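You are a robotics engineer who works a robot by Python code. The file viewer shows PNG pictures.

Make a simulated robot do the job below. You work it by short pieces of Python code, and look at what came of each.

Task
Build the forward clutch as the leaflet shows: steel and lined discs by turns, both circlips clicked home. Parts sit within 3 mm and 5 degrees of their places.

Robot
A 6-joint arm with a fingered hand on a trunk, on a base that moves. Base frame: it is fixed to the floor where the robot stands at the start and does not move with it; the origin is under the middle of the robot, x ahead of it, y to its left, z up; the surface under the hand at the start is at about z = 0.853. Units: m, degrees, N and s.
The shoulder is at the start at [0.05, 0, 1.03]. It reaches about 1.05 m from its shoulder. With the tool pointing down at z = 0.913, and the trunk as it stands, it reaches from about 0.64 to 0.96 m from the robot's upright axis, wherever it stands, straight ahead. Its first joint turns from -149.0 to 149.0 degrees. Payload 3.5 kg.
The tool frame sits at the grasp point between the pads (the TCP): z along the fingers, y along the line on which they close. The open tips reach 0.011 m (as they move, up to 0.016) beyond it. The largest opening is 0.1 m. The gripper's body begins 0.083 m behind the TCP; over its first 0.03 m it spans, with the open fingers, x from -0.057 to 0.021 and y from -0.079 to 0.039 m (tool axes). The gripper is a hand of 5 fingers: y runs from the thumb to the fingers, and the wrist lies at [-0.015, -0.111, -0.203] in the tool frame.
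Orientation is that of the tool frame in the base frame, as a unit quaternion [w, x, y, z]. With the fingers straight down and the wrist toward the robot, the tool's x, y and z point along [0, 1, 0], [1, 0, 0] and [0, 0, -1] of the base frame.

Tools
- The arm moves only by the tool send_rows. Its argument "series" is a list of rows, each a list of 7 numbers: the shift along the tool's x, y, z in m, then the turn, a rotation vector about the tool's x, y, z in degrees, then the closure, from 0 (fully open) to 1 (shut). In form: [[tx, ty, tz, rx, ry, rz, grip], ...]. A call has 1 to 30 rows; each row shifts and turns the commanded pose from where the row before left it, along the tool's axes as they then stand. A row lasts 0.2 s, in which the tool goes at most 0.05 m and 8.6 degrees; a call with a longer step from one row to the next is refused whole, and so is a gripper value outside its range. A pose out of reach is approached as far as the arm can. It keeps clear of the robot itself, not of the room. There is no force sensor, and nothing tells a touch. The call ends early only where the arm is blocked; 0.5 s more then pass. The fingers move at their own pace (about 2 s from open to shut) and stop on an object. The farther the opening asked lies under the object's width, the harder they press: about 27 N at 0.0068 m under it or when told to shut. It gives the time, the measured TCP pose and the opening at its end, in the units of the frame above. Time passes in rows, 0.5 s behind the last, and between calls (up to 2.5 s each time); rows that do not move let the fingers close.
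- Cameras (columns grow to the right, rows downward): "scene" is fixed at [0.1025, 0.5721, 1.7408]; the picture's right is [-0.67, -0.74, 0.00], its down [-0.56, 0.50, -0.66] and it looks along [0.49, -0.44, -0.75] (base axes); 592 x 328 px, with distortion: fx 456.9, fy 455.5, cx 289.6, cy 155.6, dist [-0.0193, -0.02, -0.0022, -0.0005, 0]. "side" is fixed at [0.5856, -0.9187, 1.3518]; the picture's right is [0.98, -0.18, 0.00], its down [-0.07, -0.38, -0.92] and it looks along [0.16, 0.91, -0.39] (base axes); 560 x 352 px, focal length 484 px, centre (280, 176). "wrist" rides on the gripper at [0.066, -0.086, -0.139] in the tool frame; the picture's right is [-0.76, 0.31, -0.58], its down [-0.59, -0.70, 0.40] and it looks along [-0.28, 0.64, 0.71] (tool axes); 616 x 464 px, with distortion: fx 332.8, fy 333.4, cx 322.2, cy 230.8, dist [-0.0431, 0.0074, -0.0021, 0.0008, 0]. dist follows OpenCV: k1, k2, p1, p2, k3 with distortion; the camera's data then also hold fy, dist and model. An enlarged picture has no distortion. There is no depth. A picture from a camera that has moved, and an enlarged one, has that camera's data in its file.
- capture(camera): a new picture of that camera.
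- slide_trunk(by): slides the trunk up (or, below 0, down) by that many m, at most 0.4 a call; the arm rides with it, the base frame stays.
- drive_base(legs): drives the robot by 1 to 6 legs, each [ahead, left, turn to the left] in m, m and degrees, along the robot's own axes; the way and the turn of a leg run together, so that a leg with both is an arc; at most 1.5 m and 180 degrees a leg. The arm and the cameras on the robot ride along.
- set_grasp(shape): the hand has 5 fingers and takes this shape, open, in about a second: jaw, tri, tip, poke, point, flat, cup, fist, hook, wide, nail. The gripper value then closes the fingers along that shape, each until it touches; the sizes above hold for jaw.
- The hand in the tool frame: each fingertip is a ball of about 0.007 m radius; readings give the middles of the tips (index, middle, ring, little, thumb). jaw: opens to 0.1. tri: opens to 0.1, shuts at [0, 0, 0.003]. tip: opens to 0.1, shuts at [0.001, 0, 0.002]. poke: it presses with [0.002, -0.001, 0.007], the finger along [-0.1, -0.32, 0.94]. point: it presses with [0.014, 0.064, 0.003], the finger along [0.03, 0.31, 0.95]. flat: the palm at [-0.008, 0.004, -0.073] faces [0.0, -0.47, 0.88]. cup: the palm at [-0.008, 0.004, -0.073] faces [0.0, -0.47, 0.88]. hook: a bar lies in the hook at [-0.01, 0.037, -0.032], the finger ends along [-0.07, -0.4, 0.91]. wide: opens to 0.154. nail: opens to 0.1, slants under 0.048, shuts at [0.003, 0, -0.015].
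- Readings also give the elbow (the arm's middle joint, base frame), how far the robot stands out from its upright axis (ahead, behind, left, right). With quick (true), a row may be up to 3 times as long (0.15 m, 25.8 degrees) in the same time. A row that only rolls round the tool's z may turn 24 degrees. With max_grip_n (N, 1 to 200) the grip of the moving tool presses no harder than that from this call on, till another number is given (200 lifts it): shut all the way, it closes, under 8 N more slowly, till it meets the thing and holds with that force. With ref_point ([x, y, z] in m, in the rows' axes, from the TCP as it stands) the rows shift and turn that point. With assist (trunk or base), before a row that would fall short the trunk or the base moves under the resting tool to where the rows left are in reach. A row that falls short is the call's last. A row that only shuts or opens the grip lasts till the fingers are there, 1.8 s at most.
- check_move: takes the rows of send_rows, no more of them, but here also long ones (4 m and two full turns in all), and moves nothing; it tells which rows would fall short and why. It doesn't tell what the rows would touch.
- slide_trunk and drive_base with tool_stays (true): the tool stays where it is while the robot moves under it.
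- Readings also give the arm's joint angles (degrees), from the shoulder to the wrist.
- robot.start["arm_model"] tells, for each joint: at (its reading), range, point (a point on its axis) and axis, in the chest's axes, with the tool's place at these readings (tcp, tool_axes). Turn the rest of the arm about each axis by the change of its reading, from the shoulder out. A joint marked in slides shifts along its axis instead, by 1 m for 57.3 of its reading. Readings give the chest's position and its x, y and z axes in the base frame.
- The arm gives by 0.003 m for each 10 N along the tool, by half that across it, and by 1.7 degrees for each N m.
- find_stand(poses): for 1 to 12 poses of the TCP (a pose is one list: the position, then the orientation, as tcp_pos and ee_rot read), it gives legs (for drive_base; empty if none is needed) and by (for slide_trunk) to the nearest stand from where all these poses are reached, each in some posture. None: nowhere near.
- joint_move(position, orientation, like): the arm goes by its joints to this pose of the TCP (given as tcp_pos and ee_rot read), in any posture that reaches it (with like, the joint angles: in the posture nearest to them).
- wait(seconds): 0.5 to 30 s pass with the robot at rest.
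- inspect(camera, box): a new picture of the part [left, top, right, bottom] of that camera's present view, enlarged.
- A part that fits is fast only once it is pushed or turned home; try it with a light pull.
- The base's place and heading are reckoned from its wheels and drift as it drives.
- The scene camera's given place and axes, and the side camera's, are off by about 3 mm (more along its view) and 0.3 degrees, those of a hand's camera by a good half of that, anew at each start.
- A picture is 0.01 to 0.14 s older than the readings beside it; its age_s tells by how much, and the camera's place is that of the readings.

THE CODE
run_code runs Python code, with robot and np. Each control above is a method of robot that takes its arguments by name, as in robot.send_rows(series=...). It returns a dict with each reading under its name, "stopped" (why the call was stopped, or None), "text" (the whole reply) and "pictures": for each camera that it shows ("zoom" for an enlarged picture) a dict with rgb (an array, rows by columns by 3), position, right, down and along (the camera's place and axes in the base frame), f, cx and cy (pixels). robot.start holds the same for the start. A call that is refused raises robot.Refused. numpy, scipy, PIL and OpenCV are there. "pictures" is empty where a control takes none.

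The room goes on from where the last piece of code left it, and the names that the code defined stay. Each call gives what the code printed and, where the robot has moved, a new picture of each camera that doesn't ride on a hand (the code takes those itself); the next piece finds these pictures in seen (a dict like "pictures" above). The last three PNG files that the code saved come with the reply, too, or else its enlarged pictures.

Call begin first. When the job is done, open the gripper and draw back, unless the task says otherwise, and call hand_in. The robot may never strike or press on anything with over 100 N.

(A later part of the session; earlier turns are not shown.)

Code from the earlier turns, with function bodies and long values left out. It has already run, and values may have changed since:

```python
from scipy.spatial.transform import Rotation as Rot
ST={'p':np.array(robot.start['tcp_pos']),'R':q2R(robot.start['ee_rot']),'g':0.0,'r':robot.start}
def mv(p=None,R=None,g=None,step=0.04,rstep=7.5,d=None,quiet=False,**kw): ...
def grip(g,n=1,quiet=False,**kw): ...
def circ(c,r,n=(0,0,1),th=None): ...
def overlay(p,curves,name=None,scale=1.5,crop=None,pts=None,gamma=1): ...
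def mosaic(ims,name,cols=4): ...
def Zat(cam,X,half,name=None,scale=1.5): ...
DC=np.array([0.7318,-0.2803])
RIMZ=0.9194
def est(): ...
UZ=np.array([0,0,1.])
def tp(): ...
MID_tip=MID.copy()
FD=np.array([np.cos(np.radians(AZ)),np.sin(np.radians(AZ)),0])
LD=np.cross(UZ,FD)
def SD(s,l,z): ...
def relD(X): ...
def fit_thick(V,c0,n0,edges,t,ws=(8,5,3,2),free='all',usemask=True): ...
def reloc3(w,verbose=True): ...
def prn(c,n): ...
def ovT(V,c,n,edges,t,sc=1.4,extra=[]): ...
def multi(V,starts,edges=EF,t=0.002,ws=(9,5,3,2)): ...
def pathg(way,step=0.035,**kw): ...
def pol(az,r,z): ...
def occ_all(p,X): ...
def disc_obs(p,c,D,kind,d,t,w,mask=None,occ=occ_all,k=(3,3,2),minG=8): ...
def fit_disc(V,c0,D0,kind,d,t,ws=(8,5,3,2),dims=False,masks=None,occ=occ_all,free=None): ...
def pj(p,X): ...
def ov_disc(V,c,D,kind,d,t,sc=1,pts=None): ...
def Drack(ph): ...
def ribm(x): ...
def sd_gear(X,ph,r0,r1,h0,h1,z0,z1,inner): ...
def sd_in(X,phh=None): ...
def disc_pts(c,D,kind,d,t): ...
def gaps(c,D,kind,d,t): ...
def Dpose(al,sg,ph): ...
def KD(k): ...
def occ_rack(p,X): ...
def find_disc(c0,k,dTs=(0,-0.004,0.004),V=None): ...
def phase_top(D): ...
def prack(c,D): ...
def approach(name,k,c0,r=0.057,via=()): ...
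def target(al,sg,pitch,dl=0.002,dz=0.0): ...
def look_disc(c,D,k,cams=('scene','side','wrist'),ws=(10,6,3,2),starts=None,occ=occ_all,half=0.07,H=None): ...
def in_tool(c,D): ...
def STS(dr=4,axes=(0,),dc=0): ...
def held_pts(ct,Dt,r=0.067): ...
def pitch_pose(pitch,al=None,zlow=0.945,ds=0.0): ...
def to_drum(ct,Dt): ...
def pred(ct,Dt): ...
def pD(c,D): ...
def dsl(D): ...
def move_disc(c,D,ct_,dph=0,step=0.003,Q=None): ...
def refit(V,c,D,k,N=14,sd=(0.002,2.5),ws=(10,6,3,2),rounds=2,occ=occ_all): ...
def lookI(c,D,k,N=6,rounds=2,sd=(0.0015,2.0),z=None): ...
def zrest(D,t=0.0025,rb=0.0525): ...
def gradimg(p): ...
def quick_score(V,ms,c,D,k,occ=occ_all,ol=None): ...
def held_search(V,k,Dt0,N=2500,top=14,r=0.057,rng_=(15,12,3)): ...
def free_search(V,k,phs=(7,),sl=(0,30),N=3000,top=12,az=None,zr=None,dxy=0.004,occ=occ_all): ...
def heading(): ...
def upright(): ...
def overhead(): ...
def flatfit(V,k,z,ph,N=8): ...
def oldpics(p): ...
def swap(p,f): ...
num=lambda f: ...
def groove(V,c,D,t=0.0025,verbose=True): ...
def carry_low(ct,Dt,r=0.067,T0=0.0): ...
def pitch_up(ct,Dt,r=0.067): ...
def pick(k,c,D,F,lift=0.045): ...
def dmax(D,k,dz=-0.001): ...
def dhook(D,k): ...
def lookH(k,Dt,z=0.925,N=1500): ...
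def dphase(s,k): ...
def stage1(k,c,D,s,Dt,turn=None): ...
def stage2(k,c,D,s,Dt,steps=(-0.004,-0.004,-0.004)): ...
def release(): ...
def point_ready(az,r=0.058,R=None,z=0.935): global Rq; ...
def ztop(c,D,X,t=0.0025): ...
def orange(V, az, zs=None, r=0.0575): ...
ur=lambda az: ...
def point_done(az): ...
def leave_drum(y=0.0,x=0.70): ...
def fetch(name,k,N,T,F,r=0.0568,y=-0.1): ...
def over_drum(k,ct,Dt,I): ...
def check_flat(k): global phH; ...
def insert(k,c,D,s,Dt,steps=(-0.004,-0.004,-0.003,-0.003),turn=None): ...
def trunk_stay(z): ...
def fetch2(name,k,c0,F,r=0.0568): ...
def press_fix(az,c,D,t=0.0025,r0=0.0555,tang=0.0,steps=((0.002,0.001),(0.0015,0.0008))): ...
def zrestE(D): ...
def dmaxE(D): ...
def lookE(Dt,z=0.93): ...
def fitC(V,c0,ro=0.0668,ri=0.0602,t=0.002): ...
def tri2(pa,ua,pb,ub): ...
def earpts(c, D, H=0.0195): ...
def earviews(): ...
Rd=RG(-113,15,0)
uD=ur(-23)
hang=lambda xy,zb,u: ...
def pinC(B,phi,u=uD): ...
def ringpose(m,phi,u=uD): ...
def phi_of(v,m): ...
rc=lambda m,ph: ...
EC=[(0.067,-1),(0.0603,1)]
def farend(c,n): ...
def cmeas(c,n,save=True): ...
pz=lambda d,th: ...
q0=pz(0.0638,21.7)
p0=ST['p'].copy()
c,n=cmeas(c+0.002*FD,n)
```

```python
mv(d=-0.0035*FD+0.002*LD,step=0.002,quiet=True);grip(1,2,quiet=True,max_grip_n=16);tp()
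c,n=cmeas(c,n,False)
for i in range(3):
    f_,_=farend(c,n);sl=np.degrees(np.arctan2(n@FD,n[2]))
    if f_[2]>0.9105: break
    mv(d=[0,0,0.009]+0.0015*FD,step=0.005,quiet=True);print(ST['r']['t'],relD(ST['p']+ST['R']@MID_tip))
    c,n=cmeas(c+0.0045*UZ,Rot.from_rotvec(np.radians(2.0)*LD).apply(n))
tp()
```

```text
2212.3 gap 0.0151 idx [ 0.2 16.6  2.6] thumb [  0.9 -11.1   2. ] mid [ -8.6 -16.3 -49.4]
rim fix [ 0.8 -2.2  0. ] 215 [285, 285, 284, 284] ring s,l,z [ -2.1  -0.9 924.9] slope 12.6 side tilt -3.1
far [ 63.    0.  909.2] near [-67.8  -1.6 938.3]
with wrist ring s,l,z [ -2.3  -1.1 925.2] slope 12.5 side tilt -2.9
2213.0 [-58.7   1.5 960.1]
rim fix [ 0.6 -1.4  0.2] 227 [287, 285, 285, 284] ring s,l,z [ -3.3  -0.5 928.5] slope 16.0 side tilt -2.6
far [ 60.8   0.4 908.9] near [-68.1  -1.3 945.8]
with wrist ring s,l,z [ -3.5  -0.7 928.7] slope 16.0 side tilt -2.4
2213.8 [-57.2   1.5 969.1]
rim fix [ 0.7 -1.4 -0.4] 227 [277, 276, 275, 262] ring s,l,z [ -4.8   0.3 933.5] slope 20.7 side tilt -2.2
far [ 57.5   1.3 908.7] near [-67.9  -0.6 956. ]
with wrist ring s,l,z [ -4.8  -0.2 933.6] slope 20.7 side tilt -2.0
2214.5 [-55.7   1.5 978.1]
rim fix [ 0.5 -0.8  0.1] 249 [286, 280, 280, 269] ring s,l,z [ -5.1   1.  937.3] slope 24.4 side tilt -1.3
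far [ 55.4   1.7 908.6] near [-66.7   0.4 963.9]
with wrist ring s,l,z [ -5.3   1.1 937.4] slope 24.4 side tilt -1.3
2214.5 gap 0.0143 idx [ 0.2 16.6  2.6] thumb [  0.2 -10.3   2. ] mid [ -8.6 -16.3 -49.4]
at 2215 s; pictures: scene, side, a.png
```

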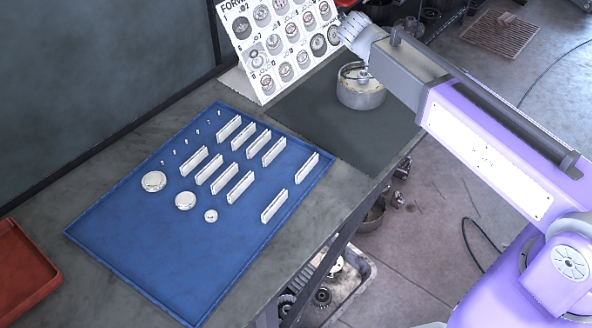

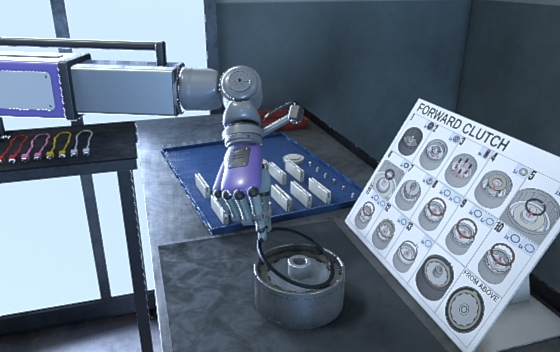

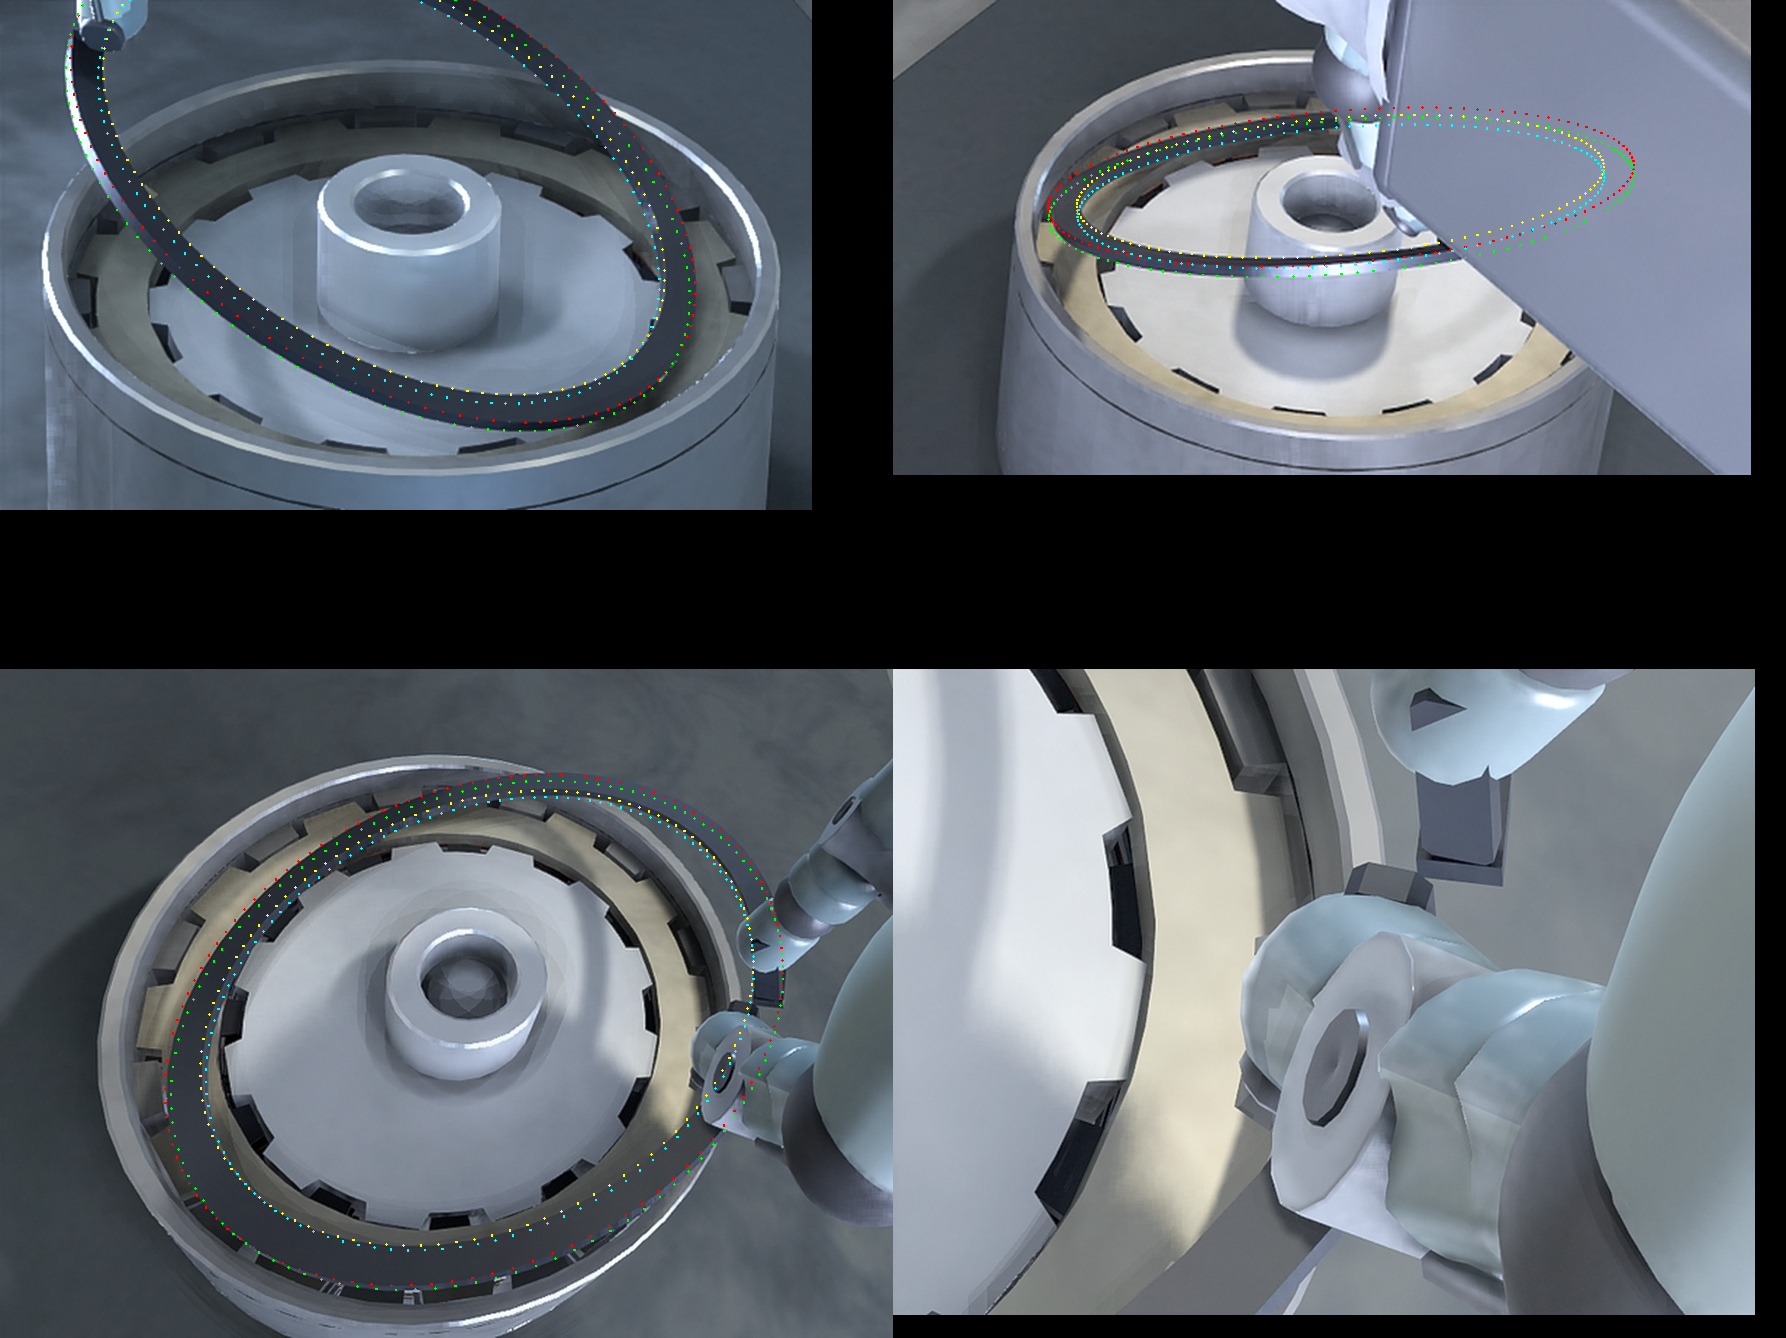

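```python
def cstep(d,th,zadd=0,lgain=0.6,step=0.004):
    global c,n
    f_,_=farend(c,n);sl=np.degrees(np.arctan2(n@FD,n[2]));s0=relD(f_)
    P=lambda d,th,z: pinC(SD(d,0,z),90-th,FD)
    dp=P(d,th,0.9087+zadd)-P(s0[0]/1e3,sl,f_[2])-lgain*(relD(c)[1]/1e3)*LD
    mv(d=dp,step=step,quiet=True);print(ST['r']['t'],'moved',(np.array([dp@FD,dp@LD,dp[2]])*1e3).round(1))
    c1,n1,_=ringpose(P(d,th,0.9087+zadd),90-th,FD);c,n=cmeas(c1,n1)
print(SD(0.06,0,0.9),pol(-23.5,0.06,0.9))
cstep(0.060,29)
for i in range(3):
    f_,_=farend(c,n);sl=np.degrees(np.arctan2(n@FD,n[2]))
    if f_[2]>0.9102: break
    cstep(0.0615,sl+2.5)
tp()
```

```text
[ 0.7868 -0.3042  0.9   ] [ 0.7868 -0.3042  0.9   ]
2215.7 moved [10.4 -0.6  8.9]
rim fix [ 1.  -1.  -1.5] 224 [282, 282, 282, 279] ring s,l,z [  0.7   1.8 943.4] slope 30.3 side tilt 0.3
far [ 58.    1.6 908.6] near [-57.7   2.  976.2]
with wrist ring s,l,z [  0.7   1.2 943.6] slope 30.3 side tilt 0.5
2216.6 moved [ 7.  -1.1  4.6]
rim fix [ 1.2 -1.7 -1.1] 225 [256, 255, 255, 254] ring s,l,z [  6.7  -1.4 945.6] slope 32.5 side tilt -0.0
far [ 62.6  -1.4 908.6] near [-50.4  -1.4 980.5]
with wrist ring s,l,z [  6.7  -2.1 945.8] slope 32.6 side tilt 0.3
2217.3 moved [2.6 0.8 4.4]
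rim fix [ 0.7 -2.3 -1.4] 233 [251, 251, 250, 250] ring s,l,z [  7.6  -0.8 947.4] slope 34.4 side tilt 0.1
far [ 62.2  -0.8 908.5] near [-48.3  -0.7 984.3]
with wrist ring s,l,z [  7.8  -1.8 947.7] slope 34.4 side tilt 0.4
2218.1 moved [3.1 0.5 4.4]
rim fix [ 0.8 -2.3 -1.8] 226 [93, 88, 85, 83] ring s,l,z [  6.4   0.  950.4] slope 35.8 side tilt -0.4
far [ 60.    0.4 910.2] near [-48.6  -0.3 988.6]
with wrist ring s,l,z [  6.3  -0.  950.6] slope 35.8 side tilt -0.2
2218.1 gap 0.013 idx [ 0.7 16.4  3. ] thumb [ -0.9 -10.6   2.2] mid [ -8.6 -16.3 -49.4]
at 2218 s; pictures: scene, side, a.png
```

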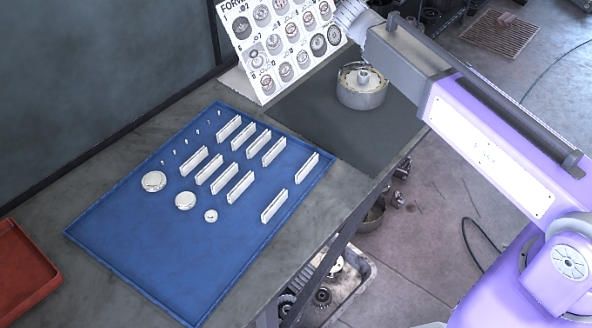

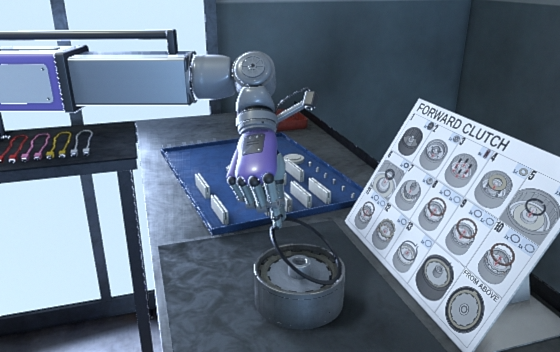

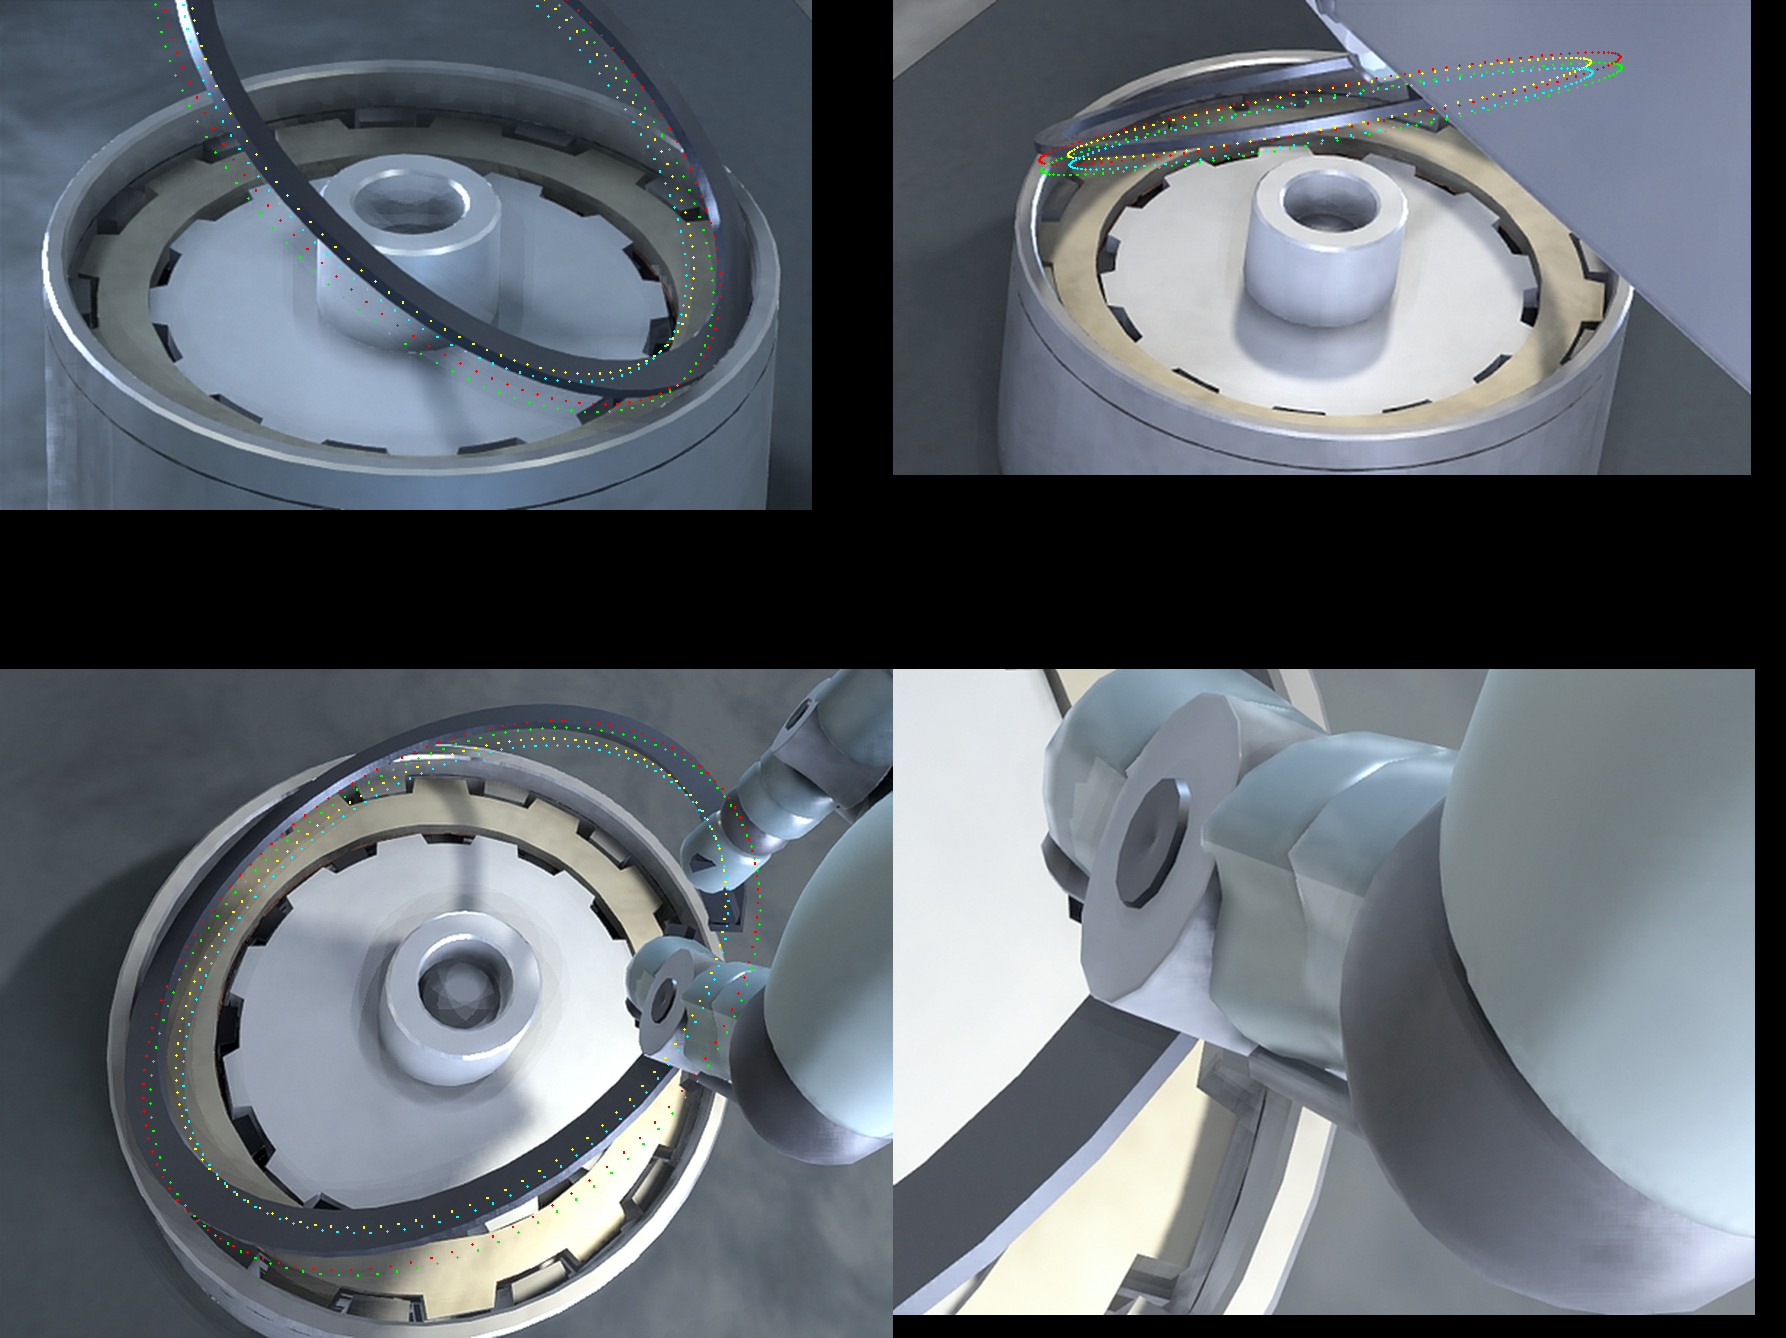

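```python
def cmeas(c,n,save=True):
    V=[Zat('side',np.r_[DC,0.918]+0.3*(c-np.r_[DC,0.918]),0.06),Zat('scene',np.r_[DC,0.92],0.06)];w=Zat('wrist',np.r_[DC,0.915],0.08);reloc3(w)
    c,n=multi(V,[(c+a_*FD+b_*UZ,n) for a_ in (-0.003,0,0.003,0.006) for b_ in (-0.002,0.002)],edges=EC,t=0.0024,ws=(8,5,3,2))
    f_,n_=farend(c,n);print('far',relD(f_),'near',relD(n_))
    if save: est();mosaic(ovT(V+[w],c,n,EC,0.0024,1.45)+[overlay(Zat('wrist',ST['ep']+ST['eR']@MID_tip,0.025),[],scale=1.4,gamma=0.7)],'a.png',2)
    return c,n
c,n=cmeas(c+0.003*FD,n);print(relD(ST['ep']+ST['eR']@MID_tip),relD(ST['p']+ST['R']@MID_tip))
```

```text
rim fix [ 0.8 -2.3 -1.8] 225 [275, 272, 245, 209] ring s,l,z [ 11.    0.4 953. ] slope 34.2 side tilt 0.1
far [ 65.7   0.3 914.3] near [-45.1   0.4 989.6]
[-32.8   0.1 999.9] [ -32.5    1.1 1000.4]
at 2218 s; pictures: a.png
```

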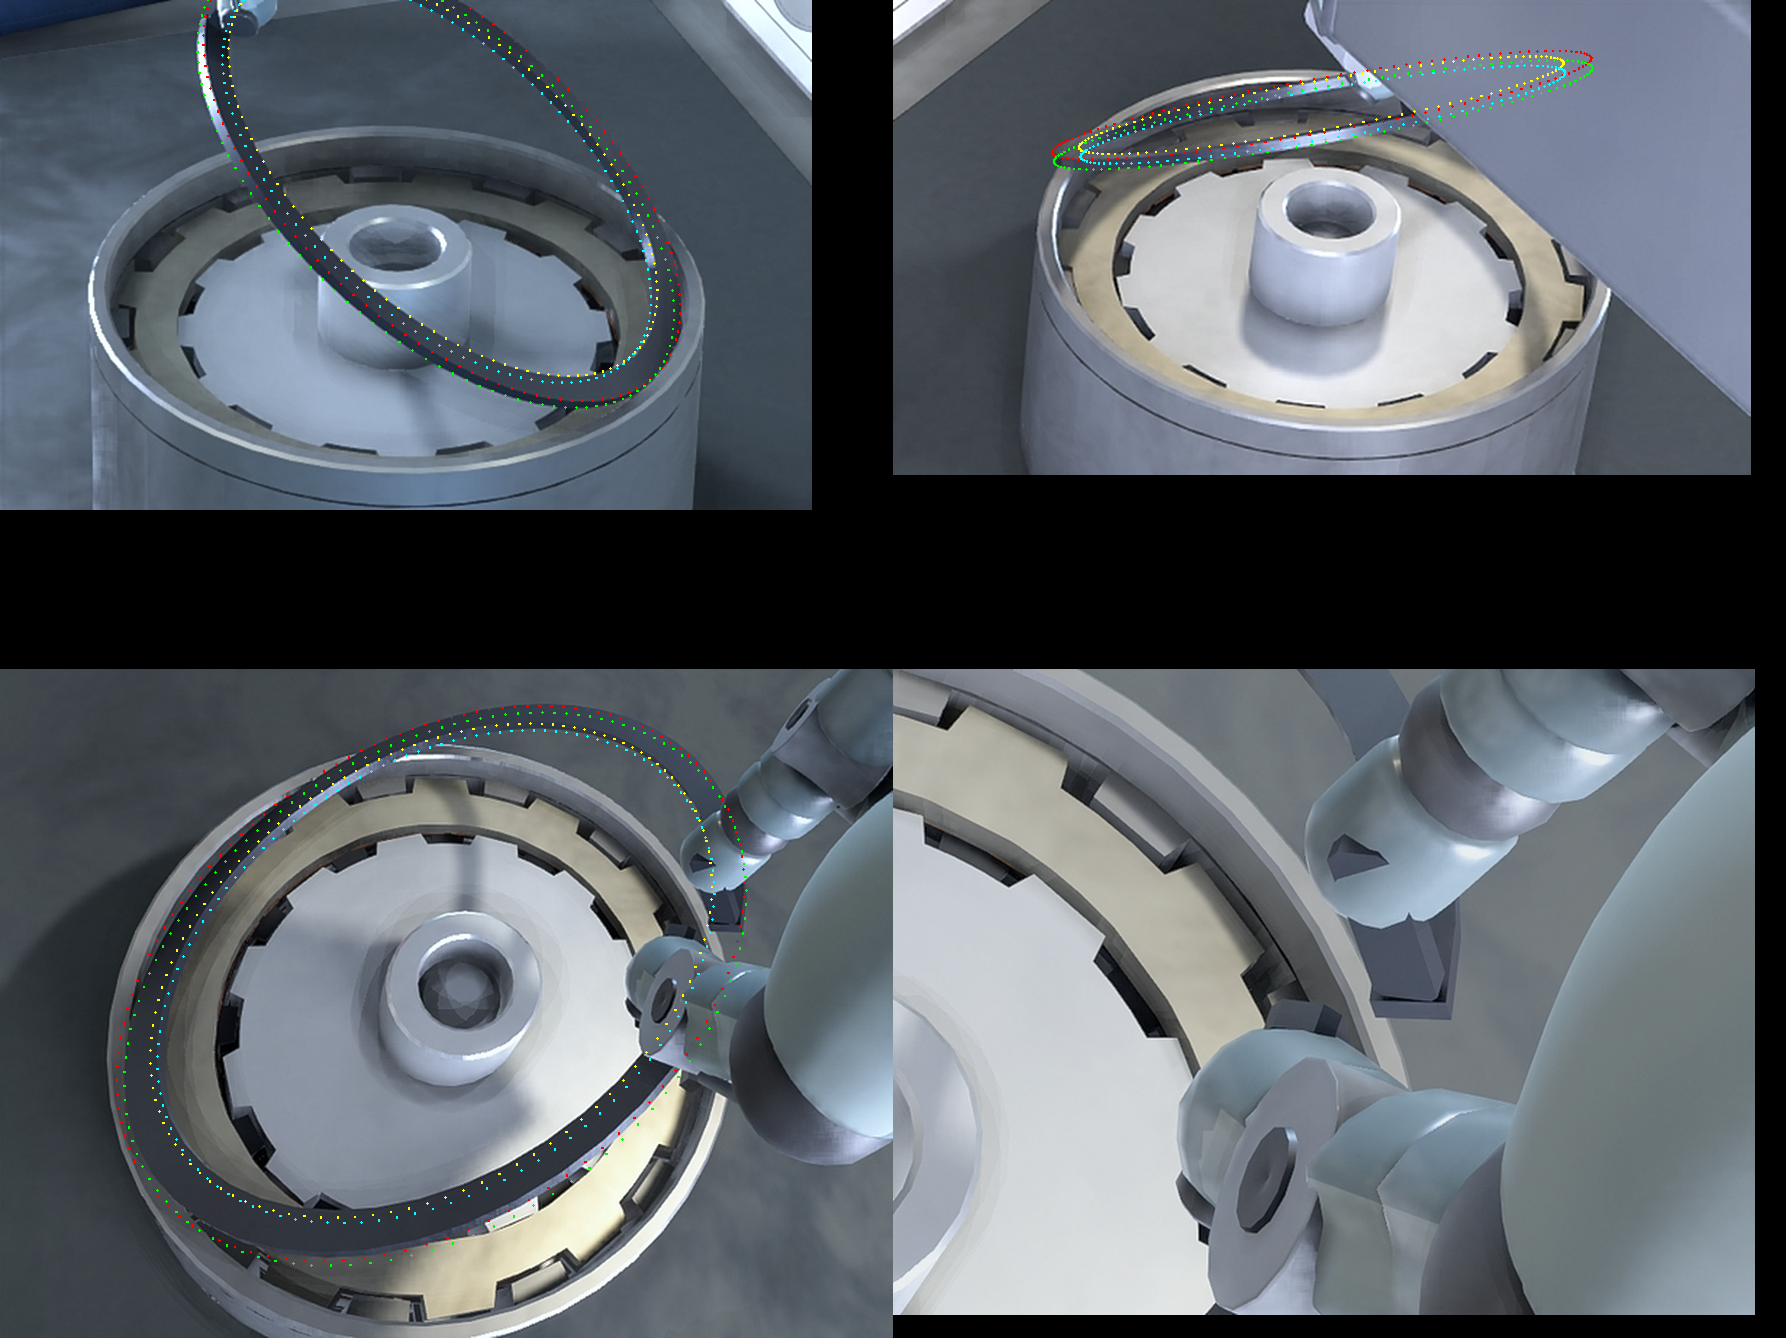

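```python
def rmax(d,th,z=0.909):
    c_,n_,_=ringpose(pinC(SD(d,0,z),90-th,FD),90-th,FD);X=np.r_[circ(c_+0.0012*n_,0.067,n_,th=np.linspace(0,6.283,720)),circ(c_-0.0012*n_,0.067,n_,th=np.linspace(0,6.283,720))]
    X=X[X[:,2]<RIMZ];r=np.linalg.norm(X[:,:2]-DC,axis=1)-np.clip(X[:,2]-(RIMZ-0.0008),0,1);return round(r.max()*1e3,1)
print([(th,[rmax(d,th) for d in (0.0645,0.0655,0.0665,0.0675)]) for th in (34,30,25,20,15,10,5)])
P=lambda d,th,z=0.909: pinC(SD(d,0,z),90-th,FD)
f_,_=farend(c,n);q0=P(relD(f_)[0]/1e3,34.2,f_[2]);p0=ST['p'].copy()
pathg([(p0+P(0.0657,34.2)-q0,Rd,0.002),(p0+P(0.066,30)-q0,Rd,0.003),(p0+P(0.0662,26)-q0,Rd,0.003)])
c,n=cmeas(*ringpose(P(0.066,26),64,FD)[:2]);print(relD(ST['ep']+ST['eR']@MID_tip),relD(ST['p']+ST['R']@MID_tip))
```

```text
[(34, [np.float64(67.9), np.float64(68.7), np.float64(69.5), np.float64(70.4)]), (30, [np.float64(67.5), np.float64(68.3), np.float64(69.1), np.float64(69.9)]), (25, [np.float64(67.1), np.float64(67.9), np.float64(68.6), np.float64(69.4)]), (20, [np.float64(66.7), np.float64(67.4), np.float64(68.1), np.float64(68.8)]), (15, [np.float64(66.5), np.float64(67.0), np.float64(67.6), np.float64(68.3)]), (10, [np.float64(66.7), np.float64(66.9), np.float64(67.2), np.float64(67.9)]), (5, [np.float64(68.4), np.float64(67.7), np.float64(67.1), np.float64(67.7)])]
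rim fix [ 0.1 -2.1 -1.5] 200 [312, 309, 172, 142] ring s,l,z [  6.3   0.6 943.9] slope 24.3 side tilt -1.1
far [ 66.9   1.2 915.2] near [-55.2   0.  970.4]
[-44.2   1.1 981.8] [-43.2   1.1 980.1]
at 2221 s; pictures: scene, side, a.png
```

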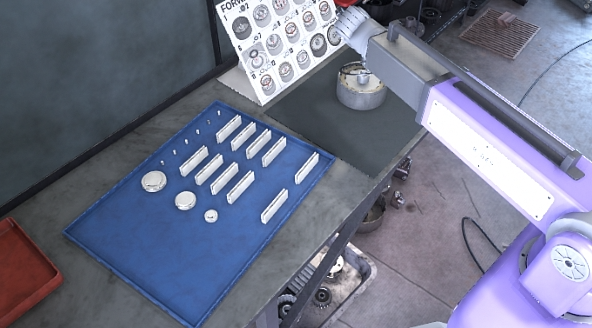

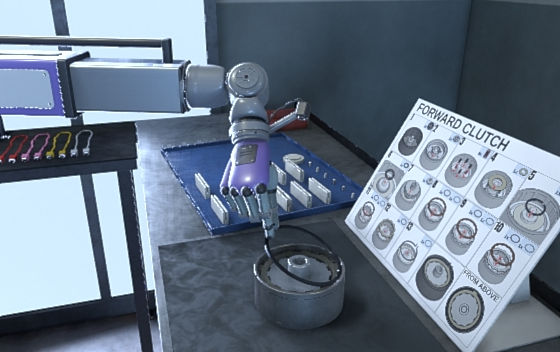

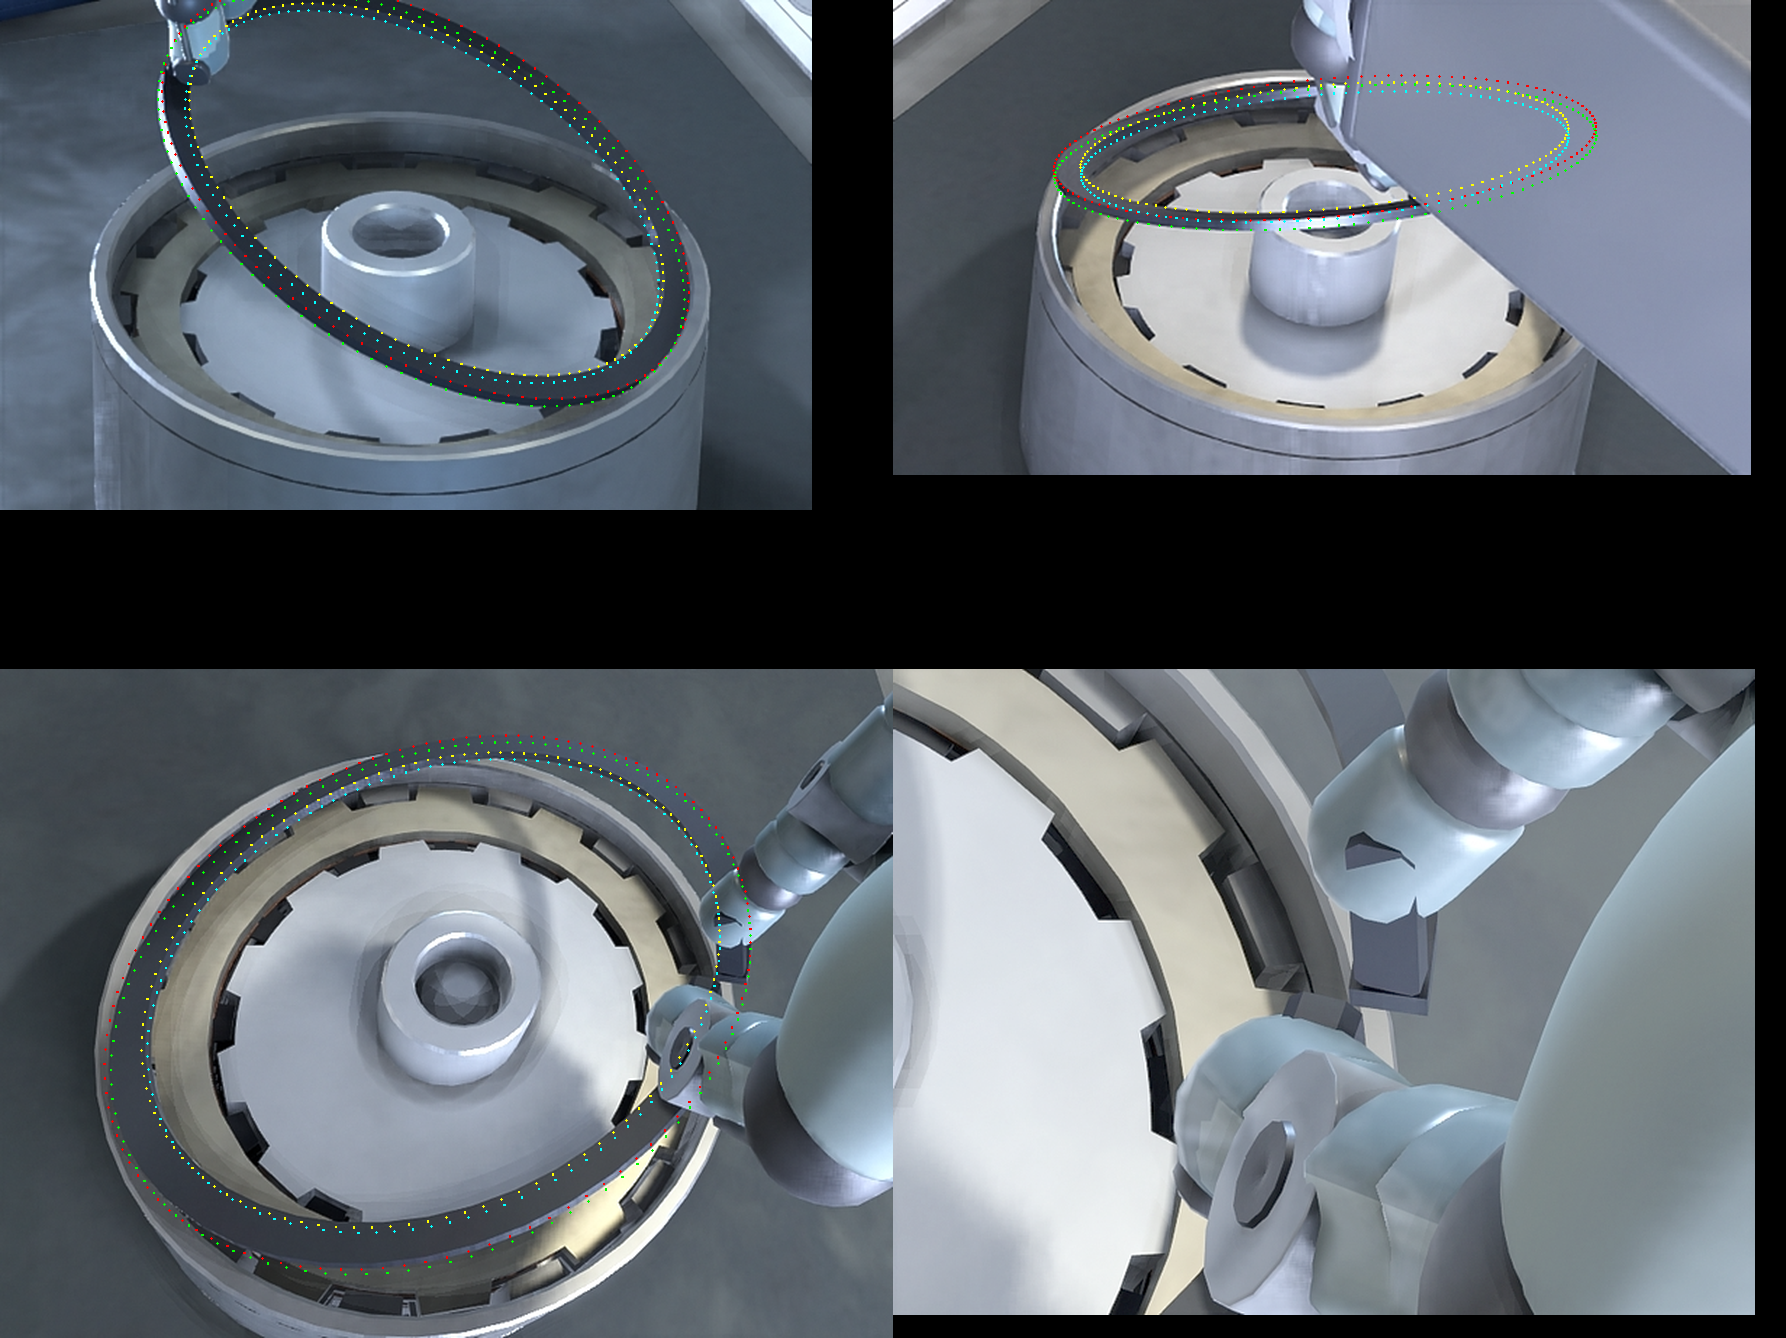

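```python
def cgo(d,th,z,lg=0.6,n_=3):
    global c,n
    f_,_=farend(c,n);sl=np.degrees(np.arctan2(n@FD,n[2]));d0=relD(f_)[0]/1e3;q0=P(d0,sl,f_[2]);p0=ST['p'].copy();dl=-lg*relD(c)[1]/1e3*LD
    pathg([(p0+P(d0+(d-d0)*t,sl+(th-sl)*t,f_[2]+(z-f_[2])*t)-q0+dl*t,Rd,0.003) for t in np.linspace(0,1,n_+1)[1:]])
    c,n=cmeas(*ringpose(P(d,th,z),90-th,FD)[:2]);print(ST['r']['t'],relD(ST['ep']+ST['eR']@MID_tip),relD(ST['p']+ST['R']@MID_tip))
cgo(0.0668,16,0.9125)
```

```text
rim fix [ 1.  -1.5  0.4] 219 [324, 324, 323, 323] ring s,l,z [  3.2   0.3 930. ] slope 16.8 side tilt -0.4
far [ 67.    0.4 909.4] near [-61.2   0.1 948.3]
2222.7 [-53.6  -0.4 960.3] [-51.9   0.8 960.5]
at 2223 s; pictures: scene, side, a.png
```

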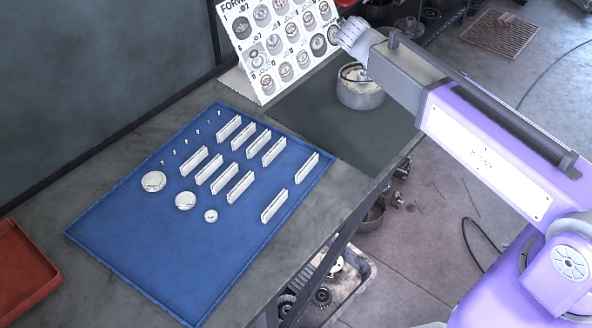

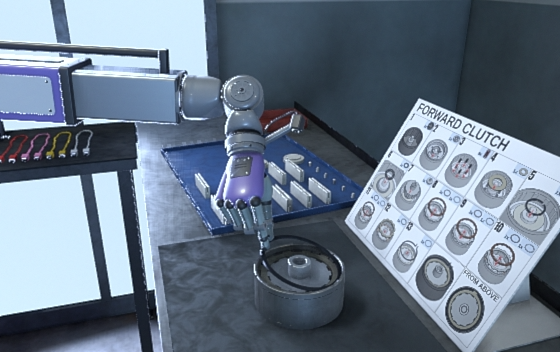

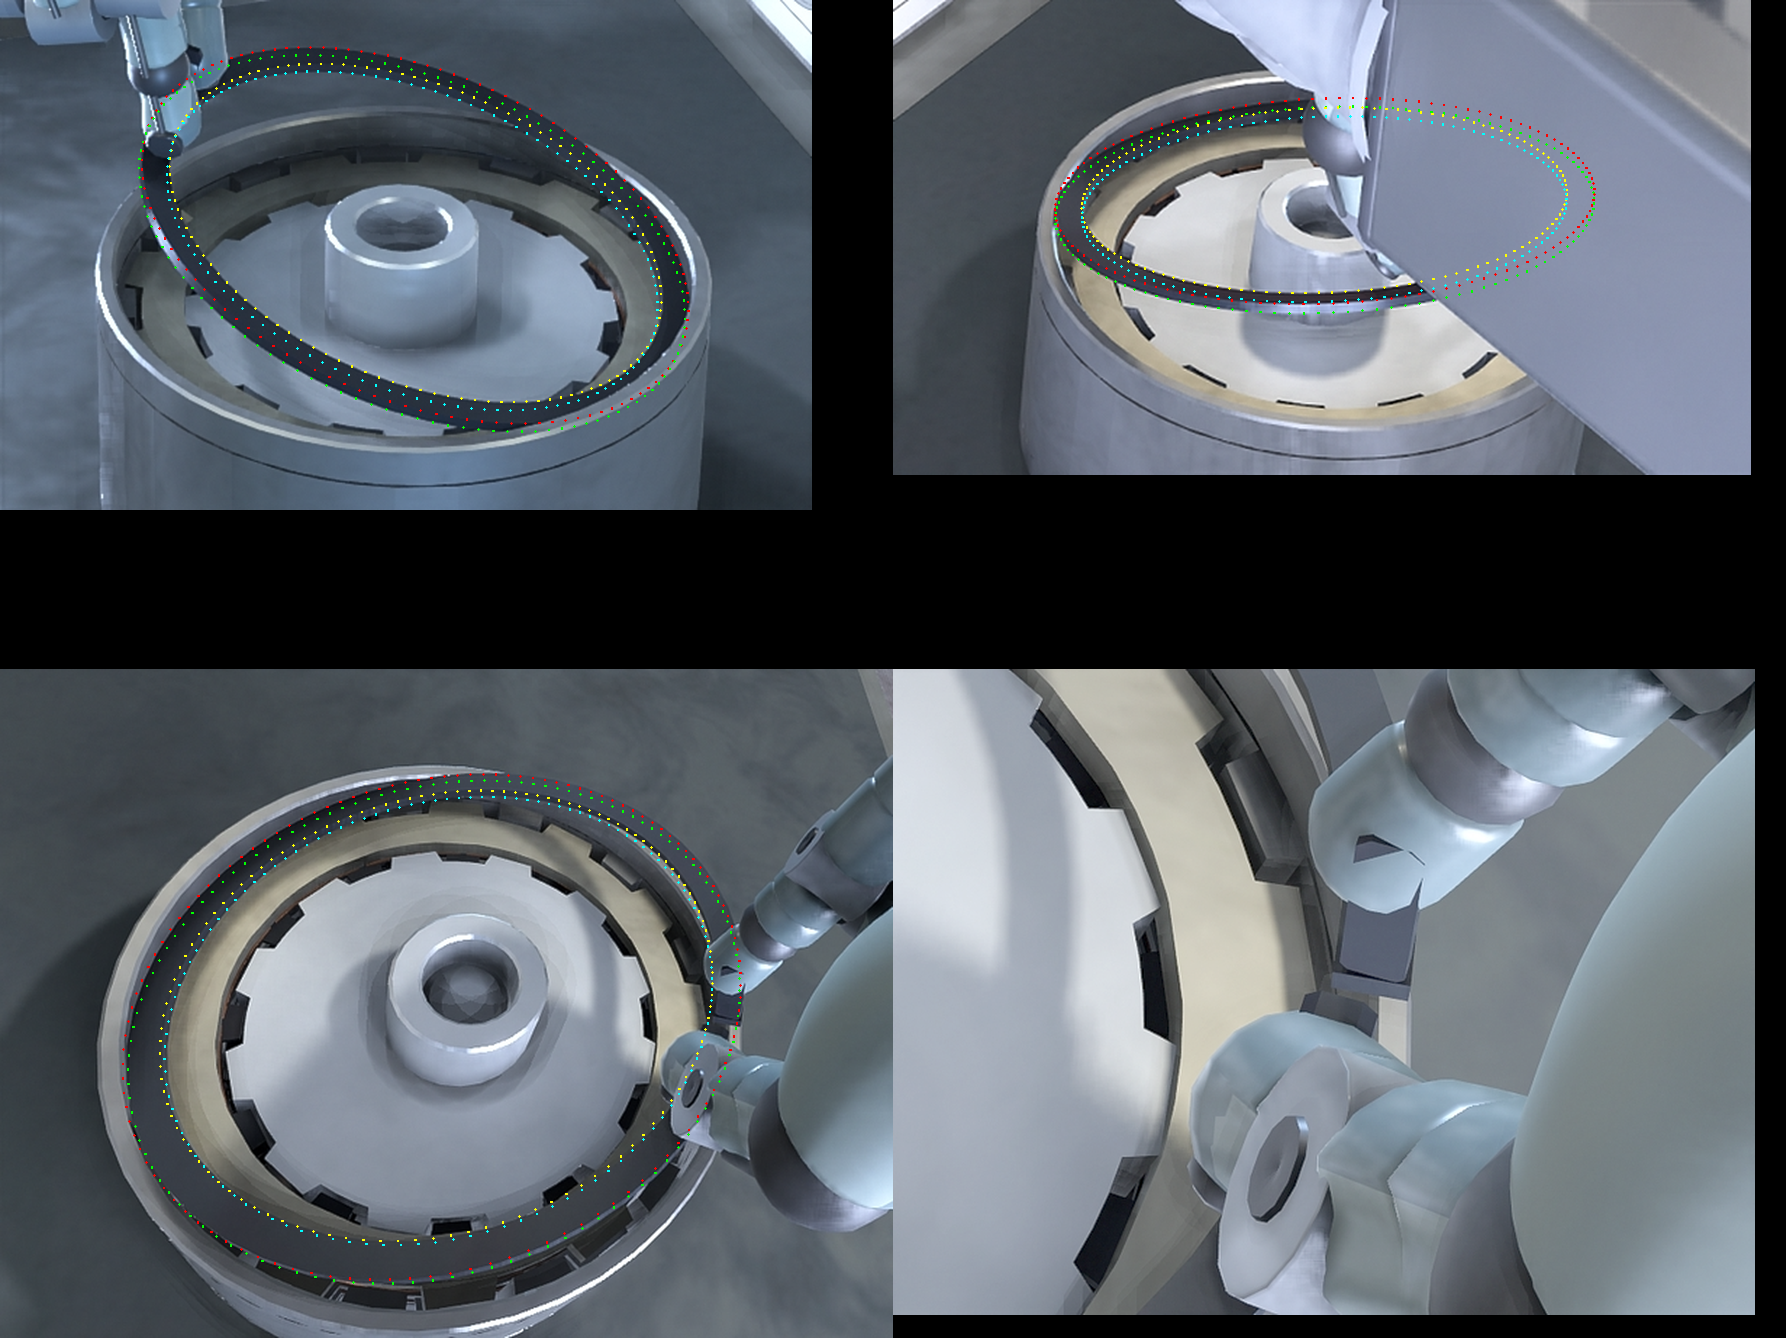

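```python
cgo(0.0668,7,0.9092)
```

```text
rim fix [ 0.5 -1.3 -0.1] 240 [210, 209, 209, 209] ring s,l,z [  1.3   0.3 918.7] slope 6.4 side tilt -1.4
far [ 67.8   0.5 910.1] near [-65.4   0.1 924.9]
2224.8 [-59.8  -0.1 938.6] [-59.3   0.6 939. ]
at 2225 s; pictures: scene, side, a.png
```

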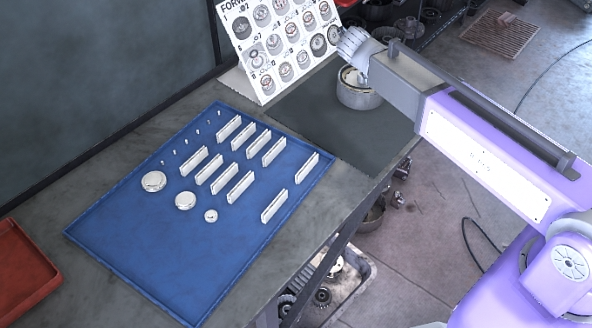

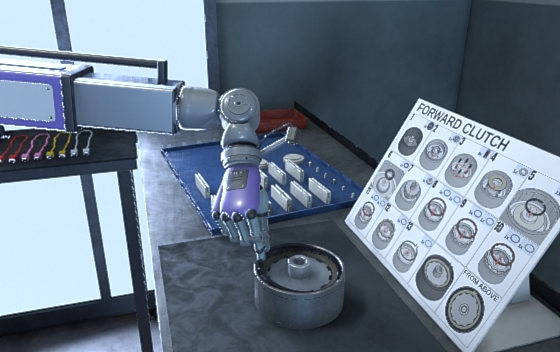

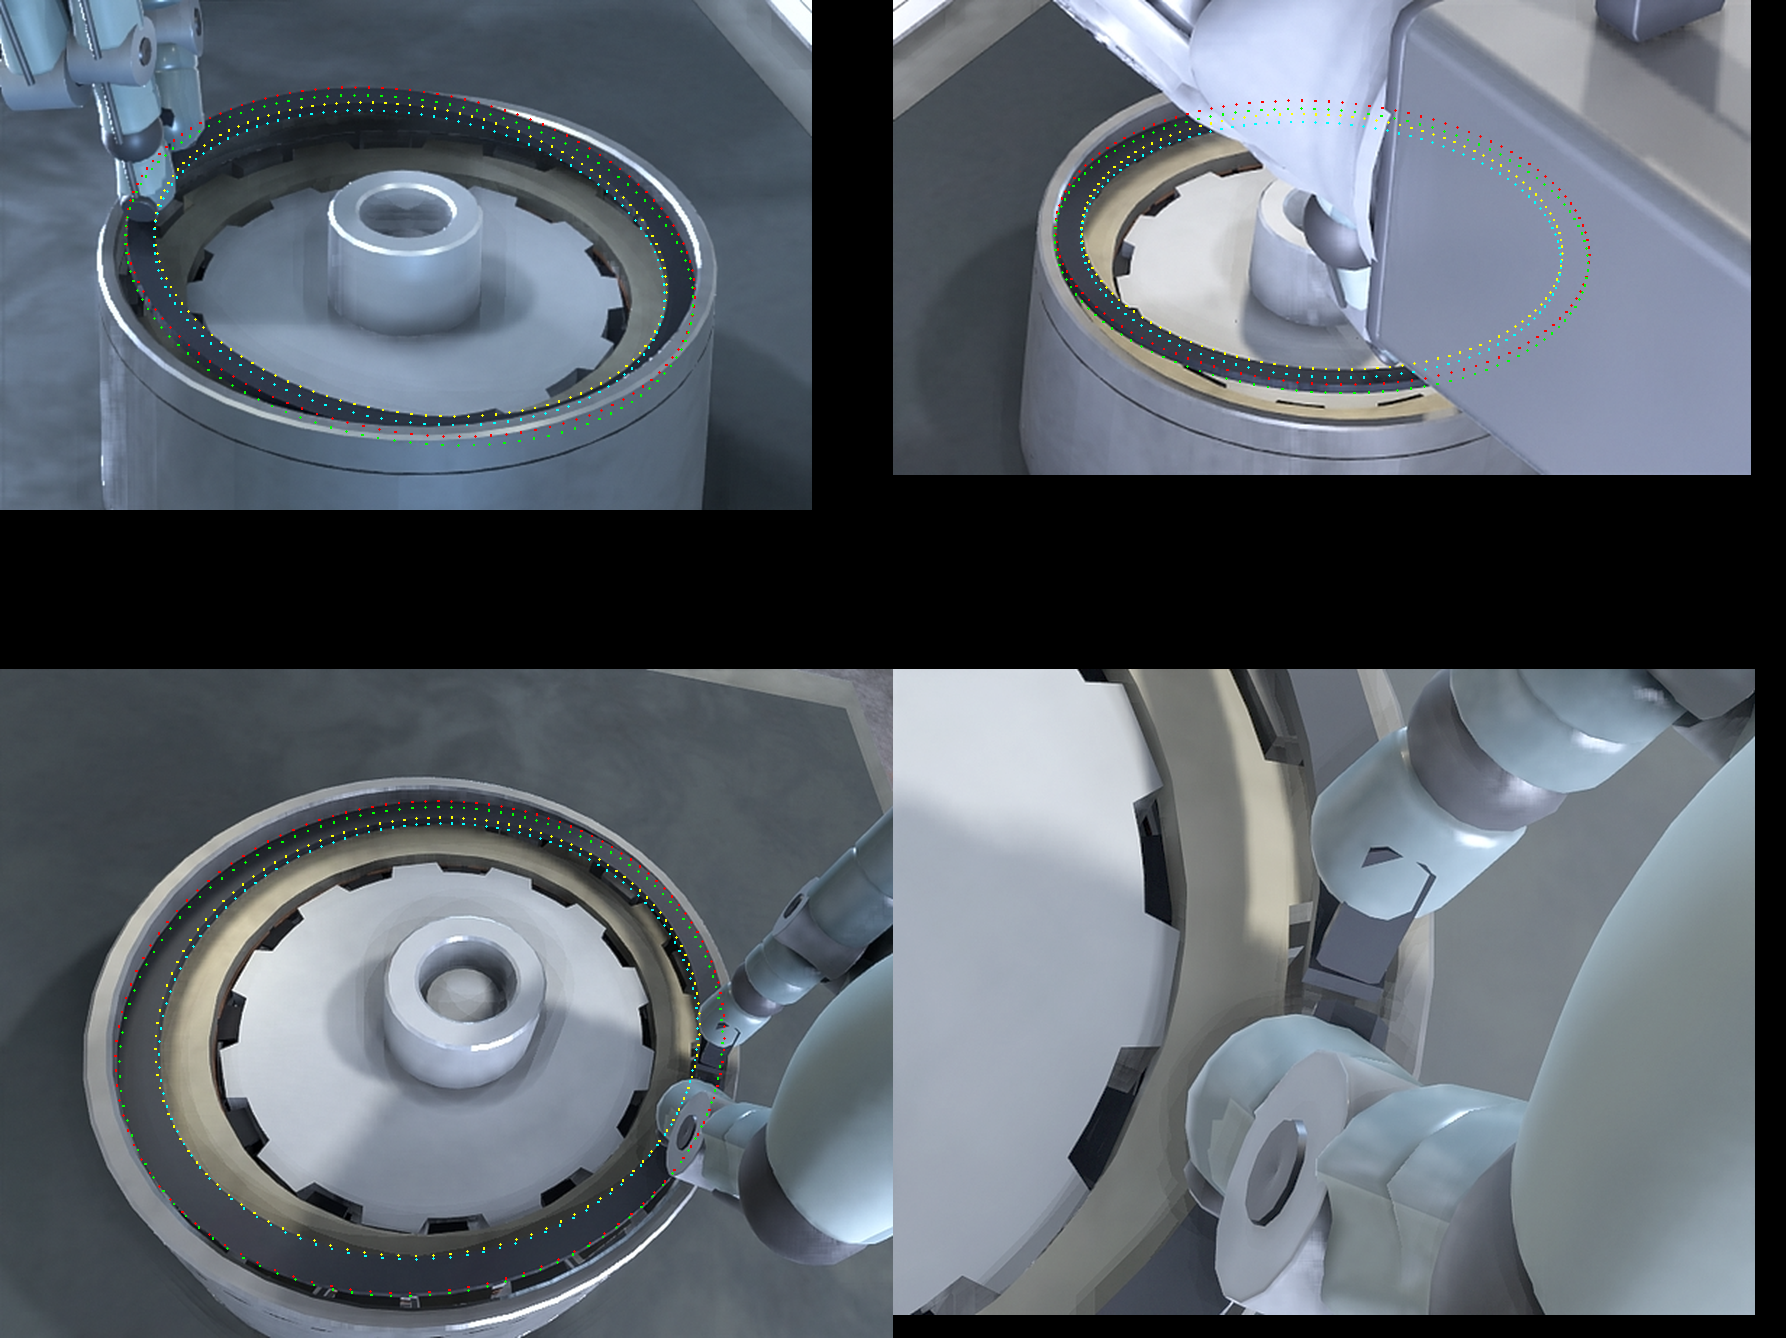

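```python
mv(d=-0.010*UZ-0.0021*FD,step=0.002,quiet=True)
c,n=cmeas(*ringpose(P(0.067,2,0.909),88,FD)[:2]);print(ST['r']['t'],relD(ST['ep']+ST['eR']@MID_tip),relD(ST['p']+ST['R']@MID_tip));tp()
```

```text
rim fix [ 0.2 -1.7 -0.3] 252 [103, 100, 97, 82] ring s,l,z [ -1.3   0.5 914.7] slope 1.9 side tilt -1.4
far [ 65.6   0.5 911.3] near [-68.3   0.4 915.7]
2226.4 [-61.6  -1.2 928.5] [-61.4   0.6 929. ]
2226.4 gap 0.0158 idx [ 1.6 15.7  4.3] thumb [  0.6 -10.7   1.4] mid [ -8.6 -16.3 -49.4]
at 2226 s; pictures: scene, side, a.png
```

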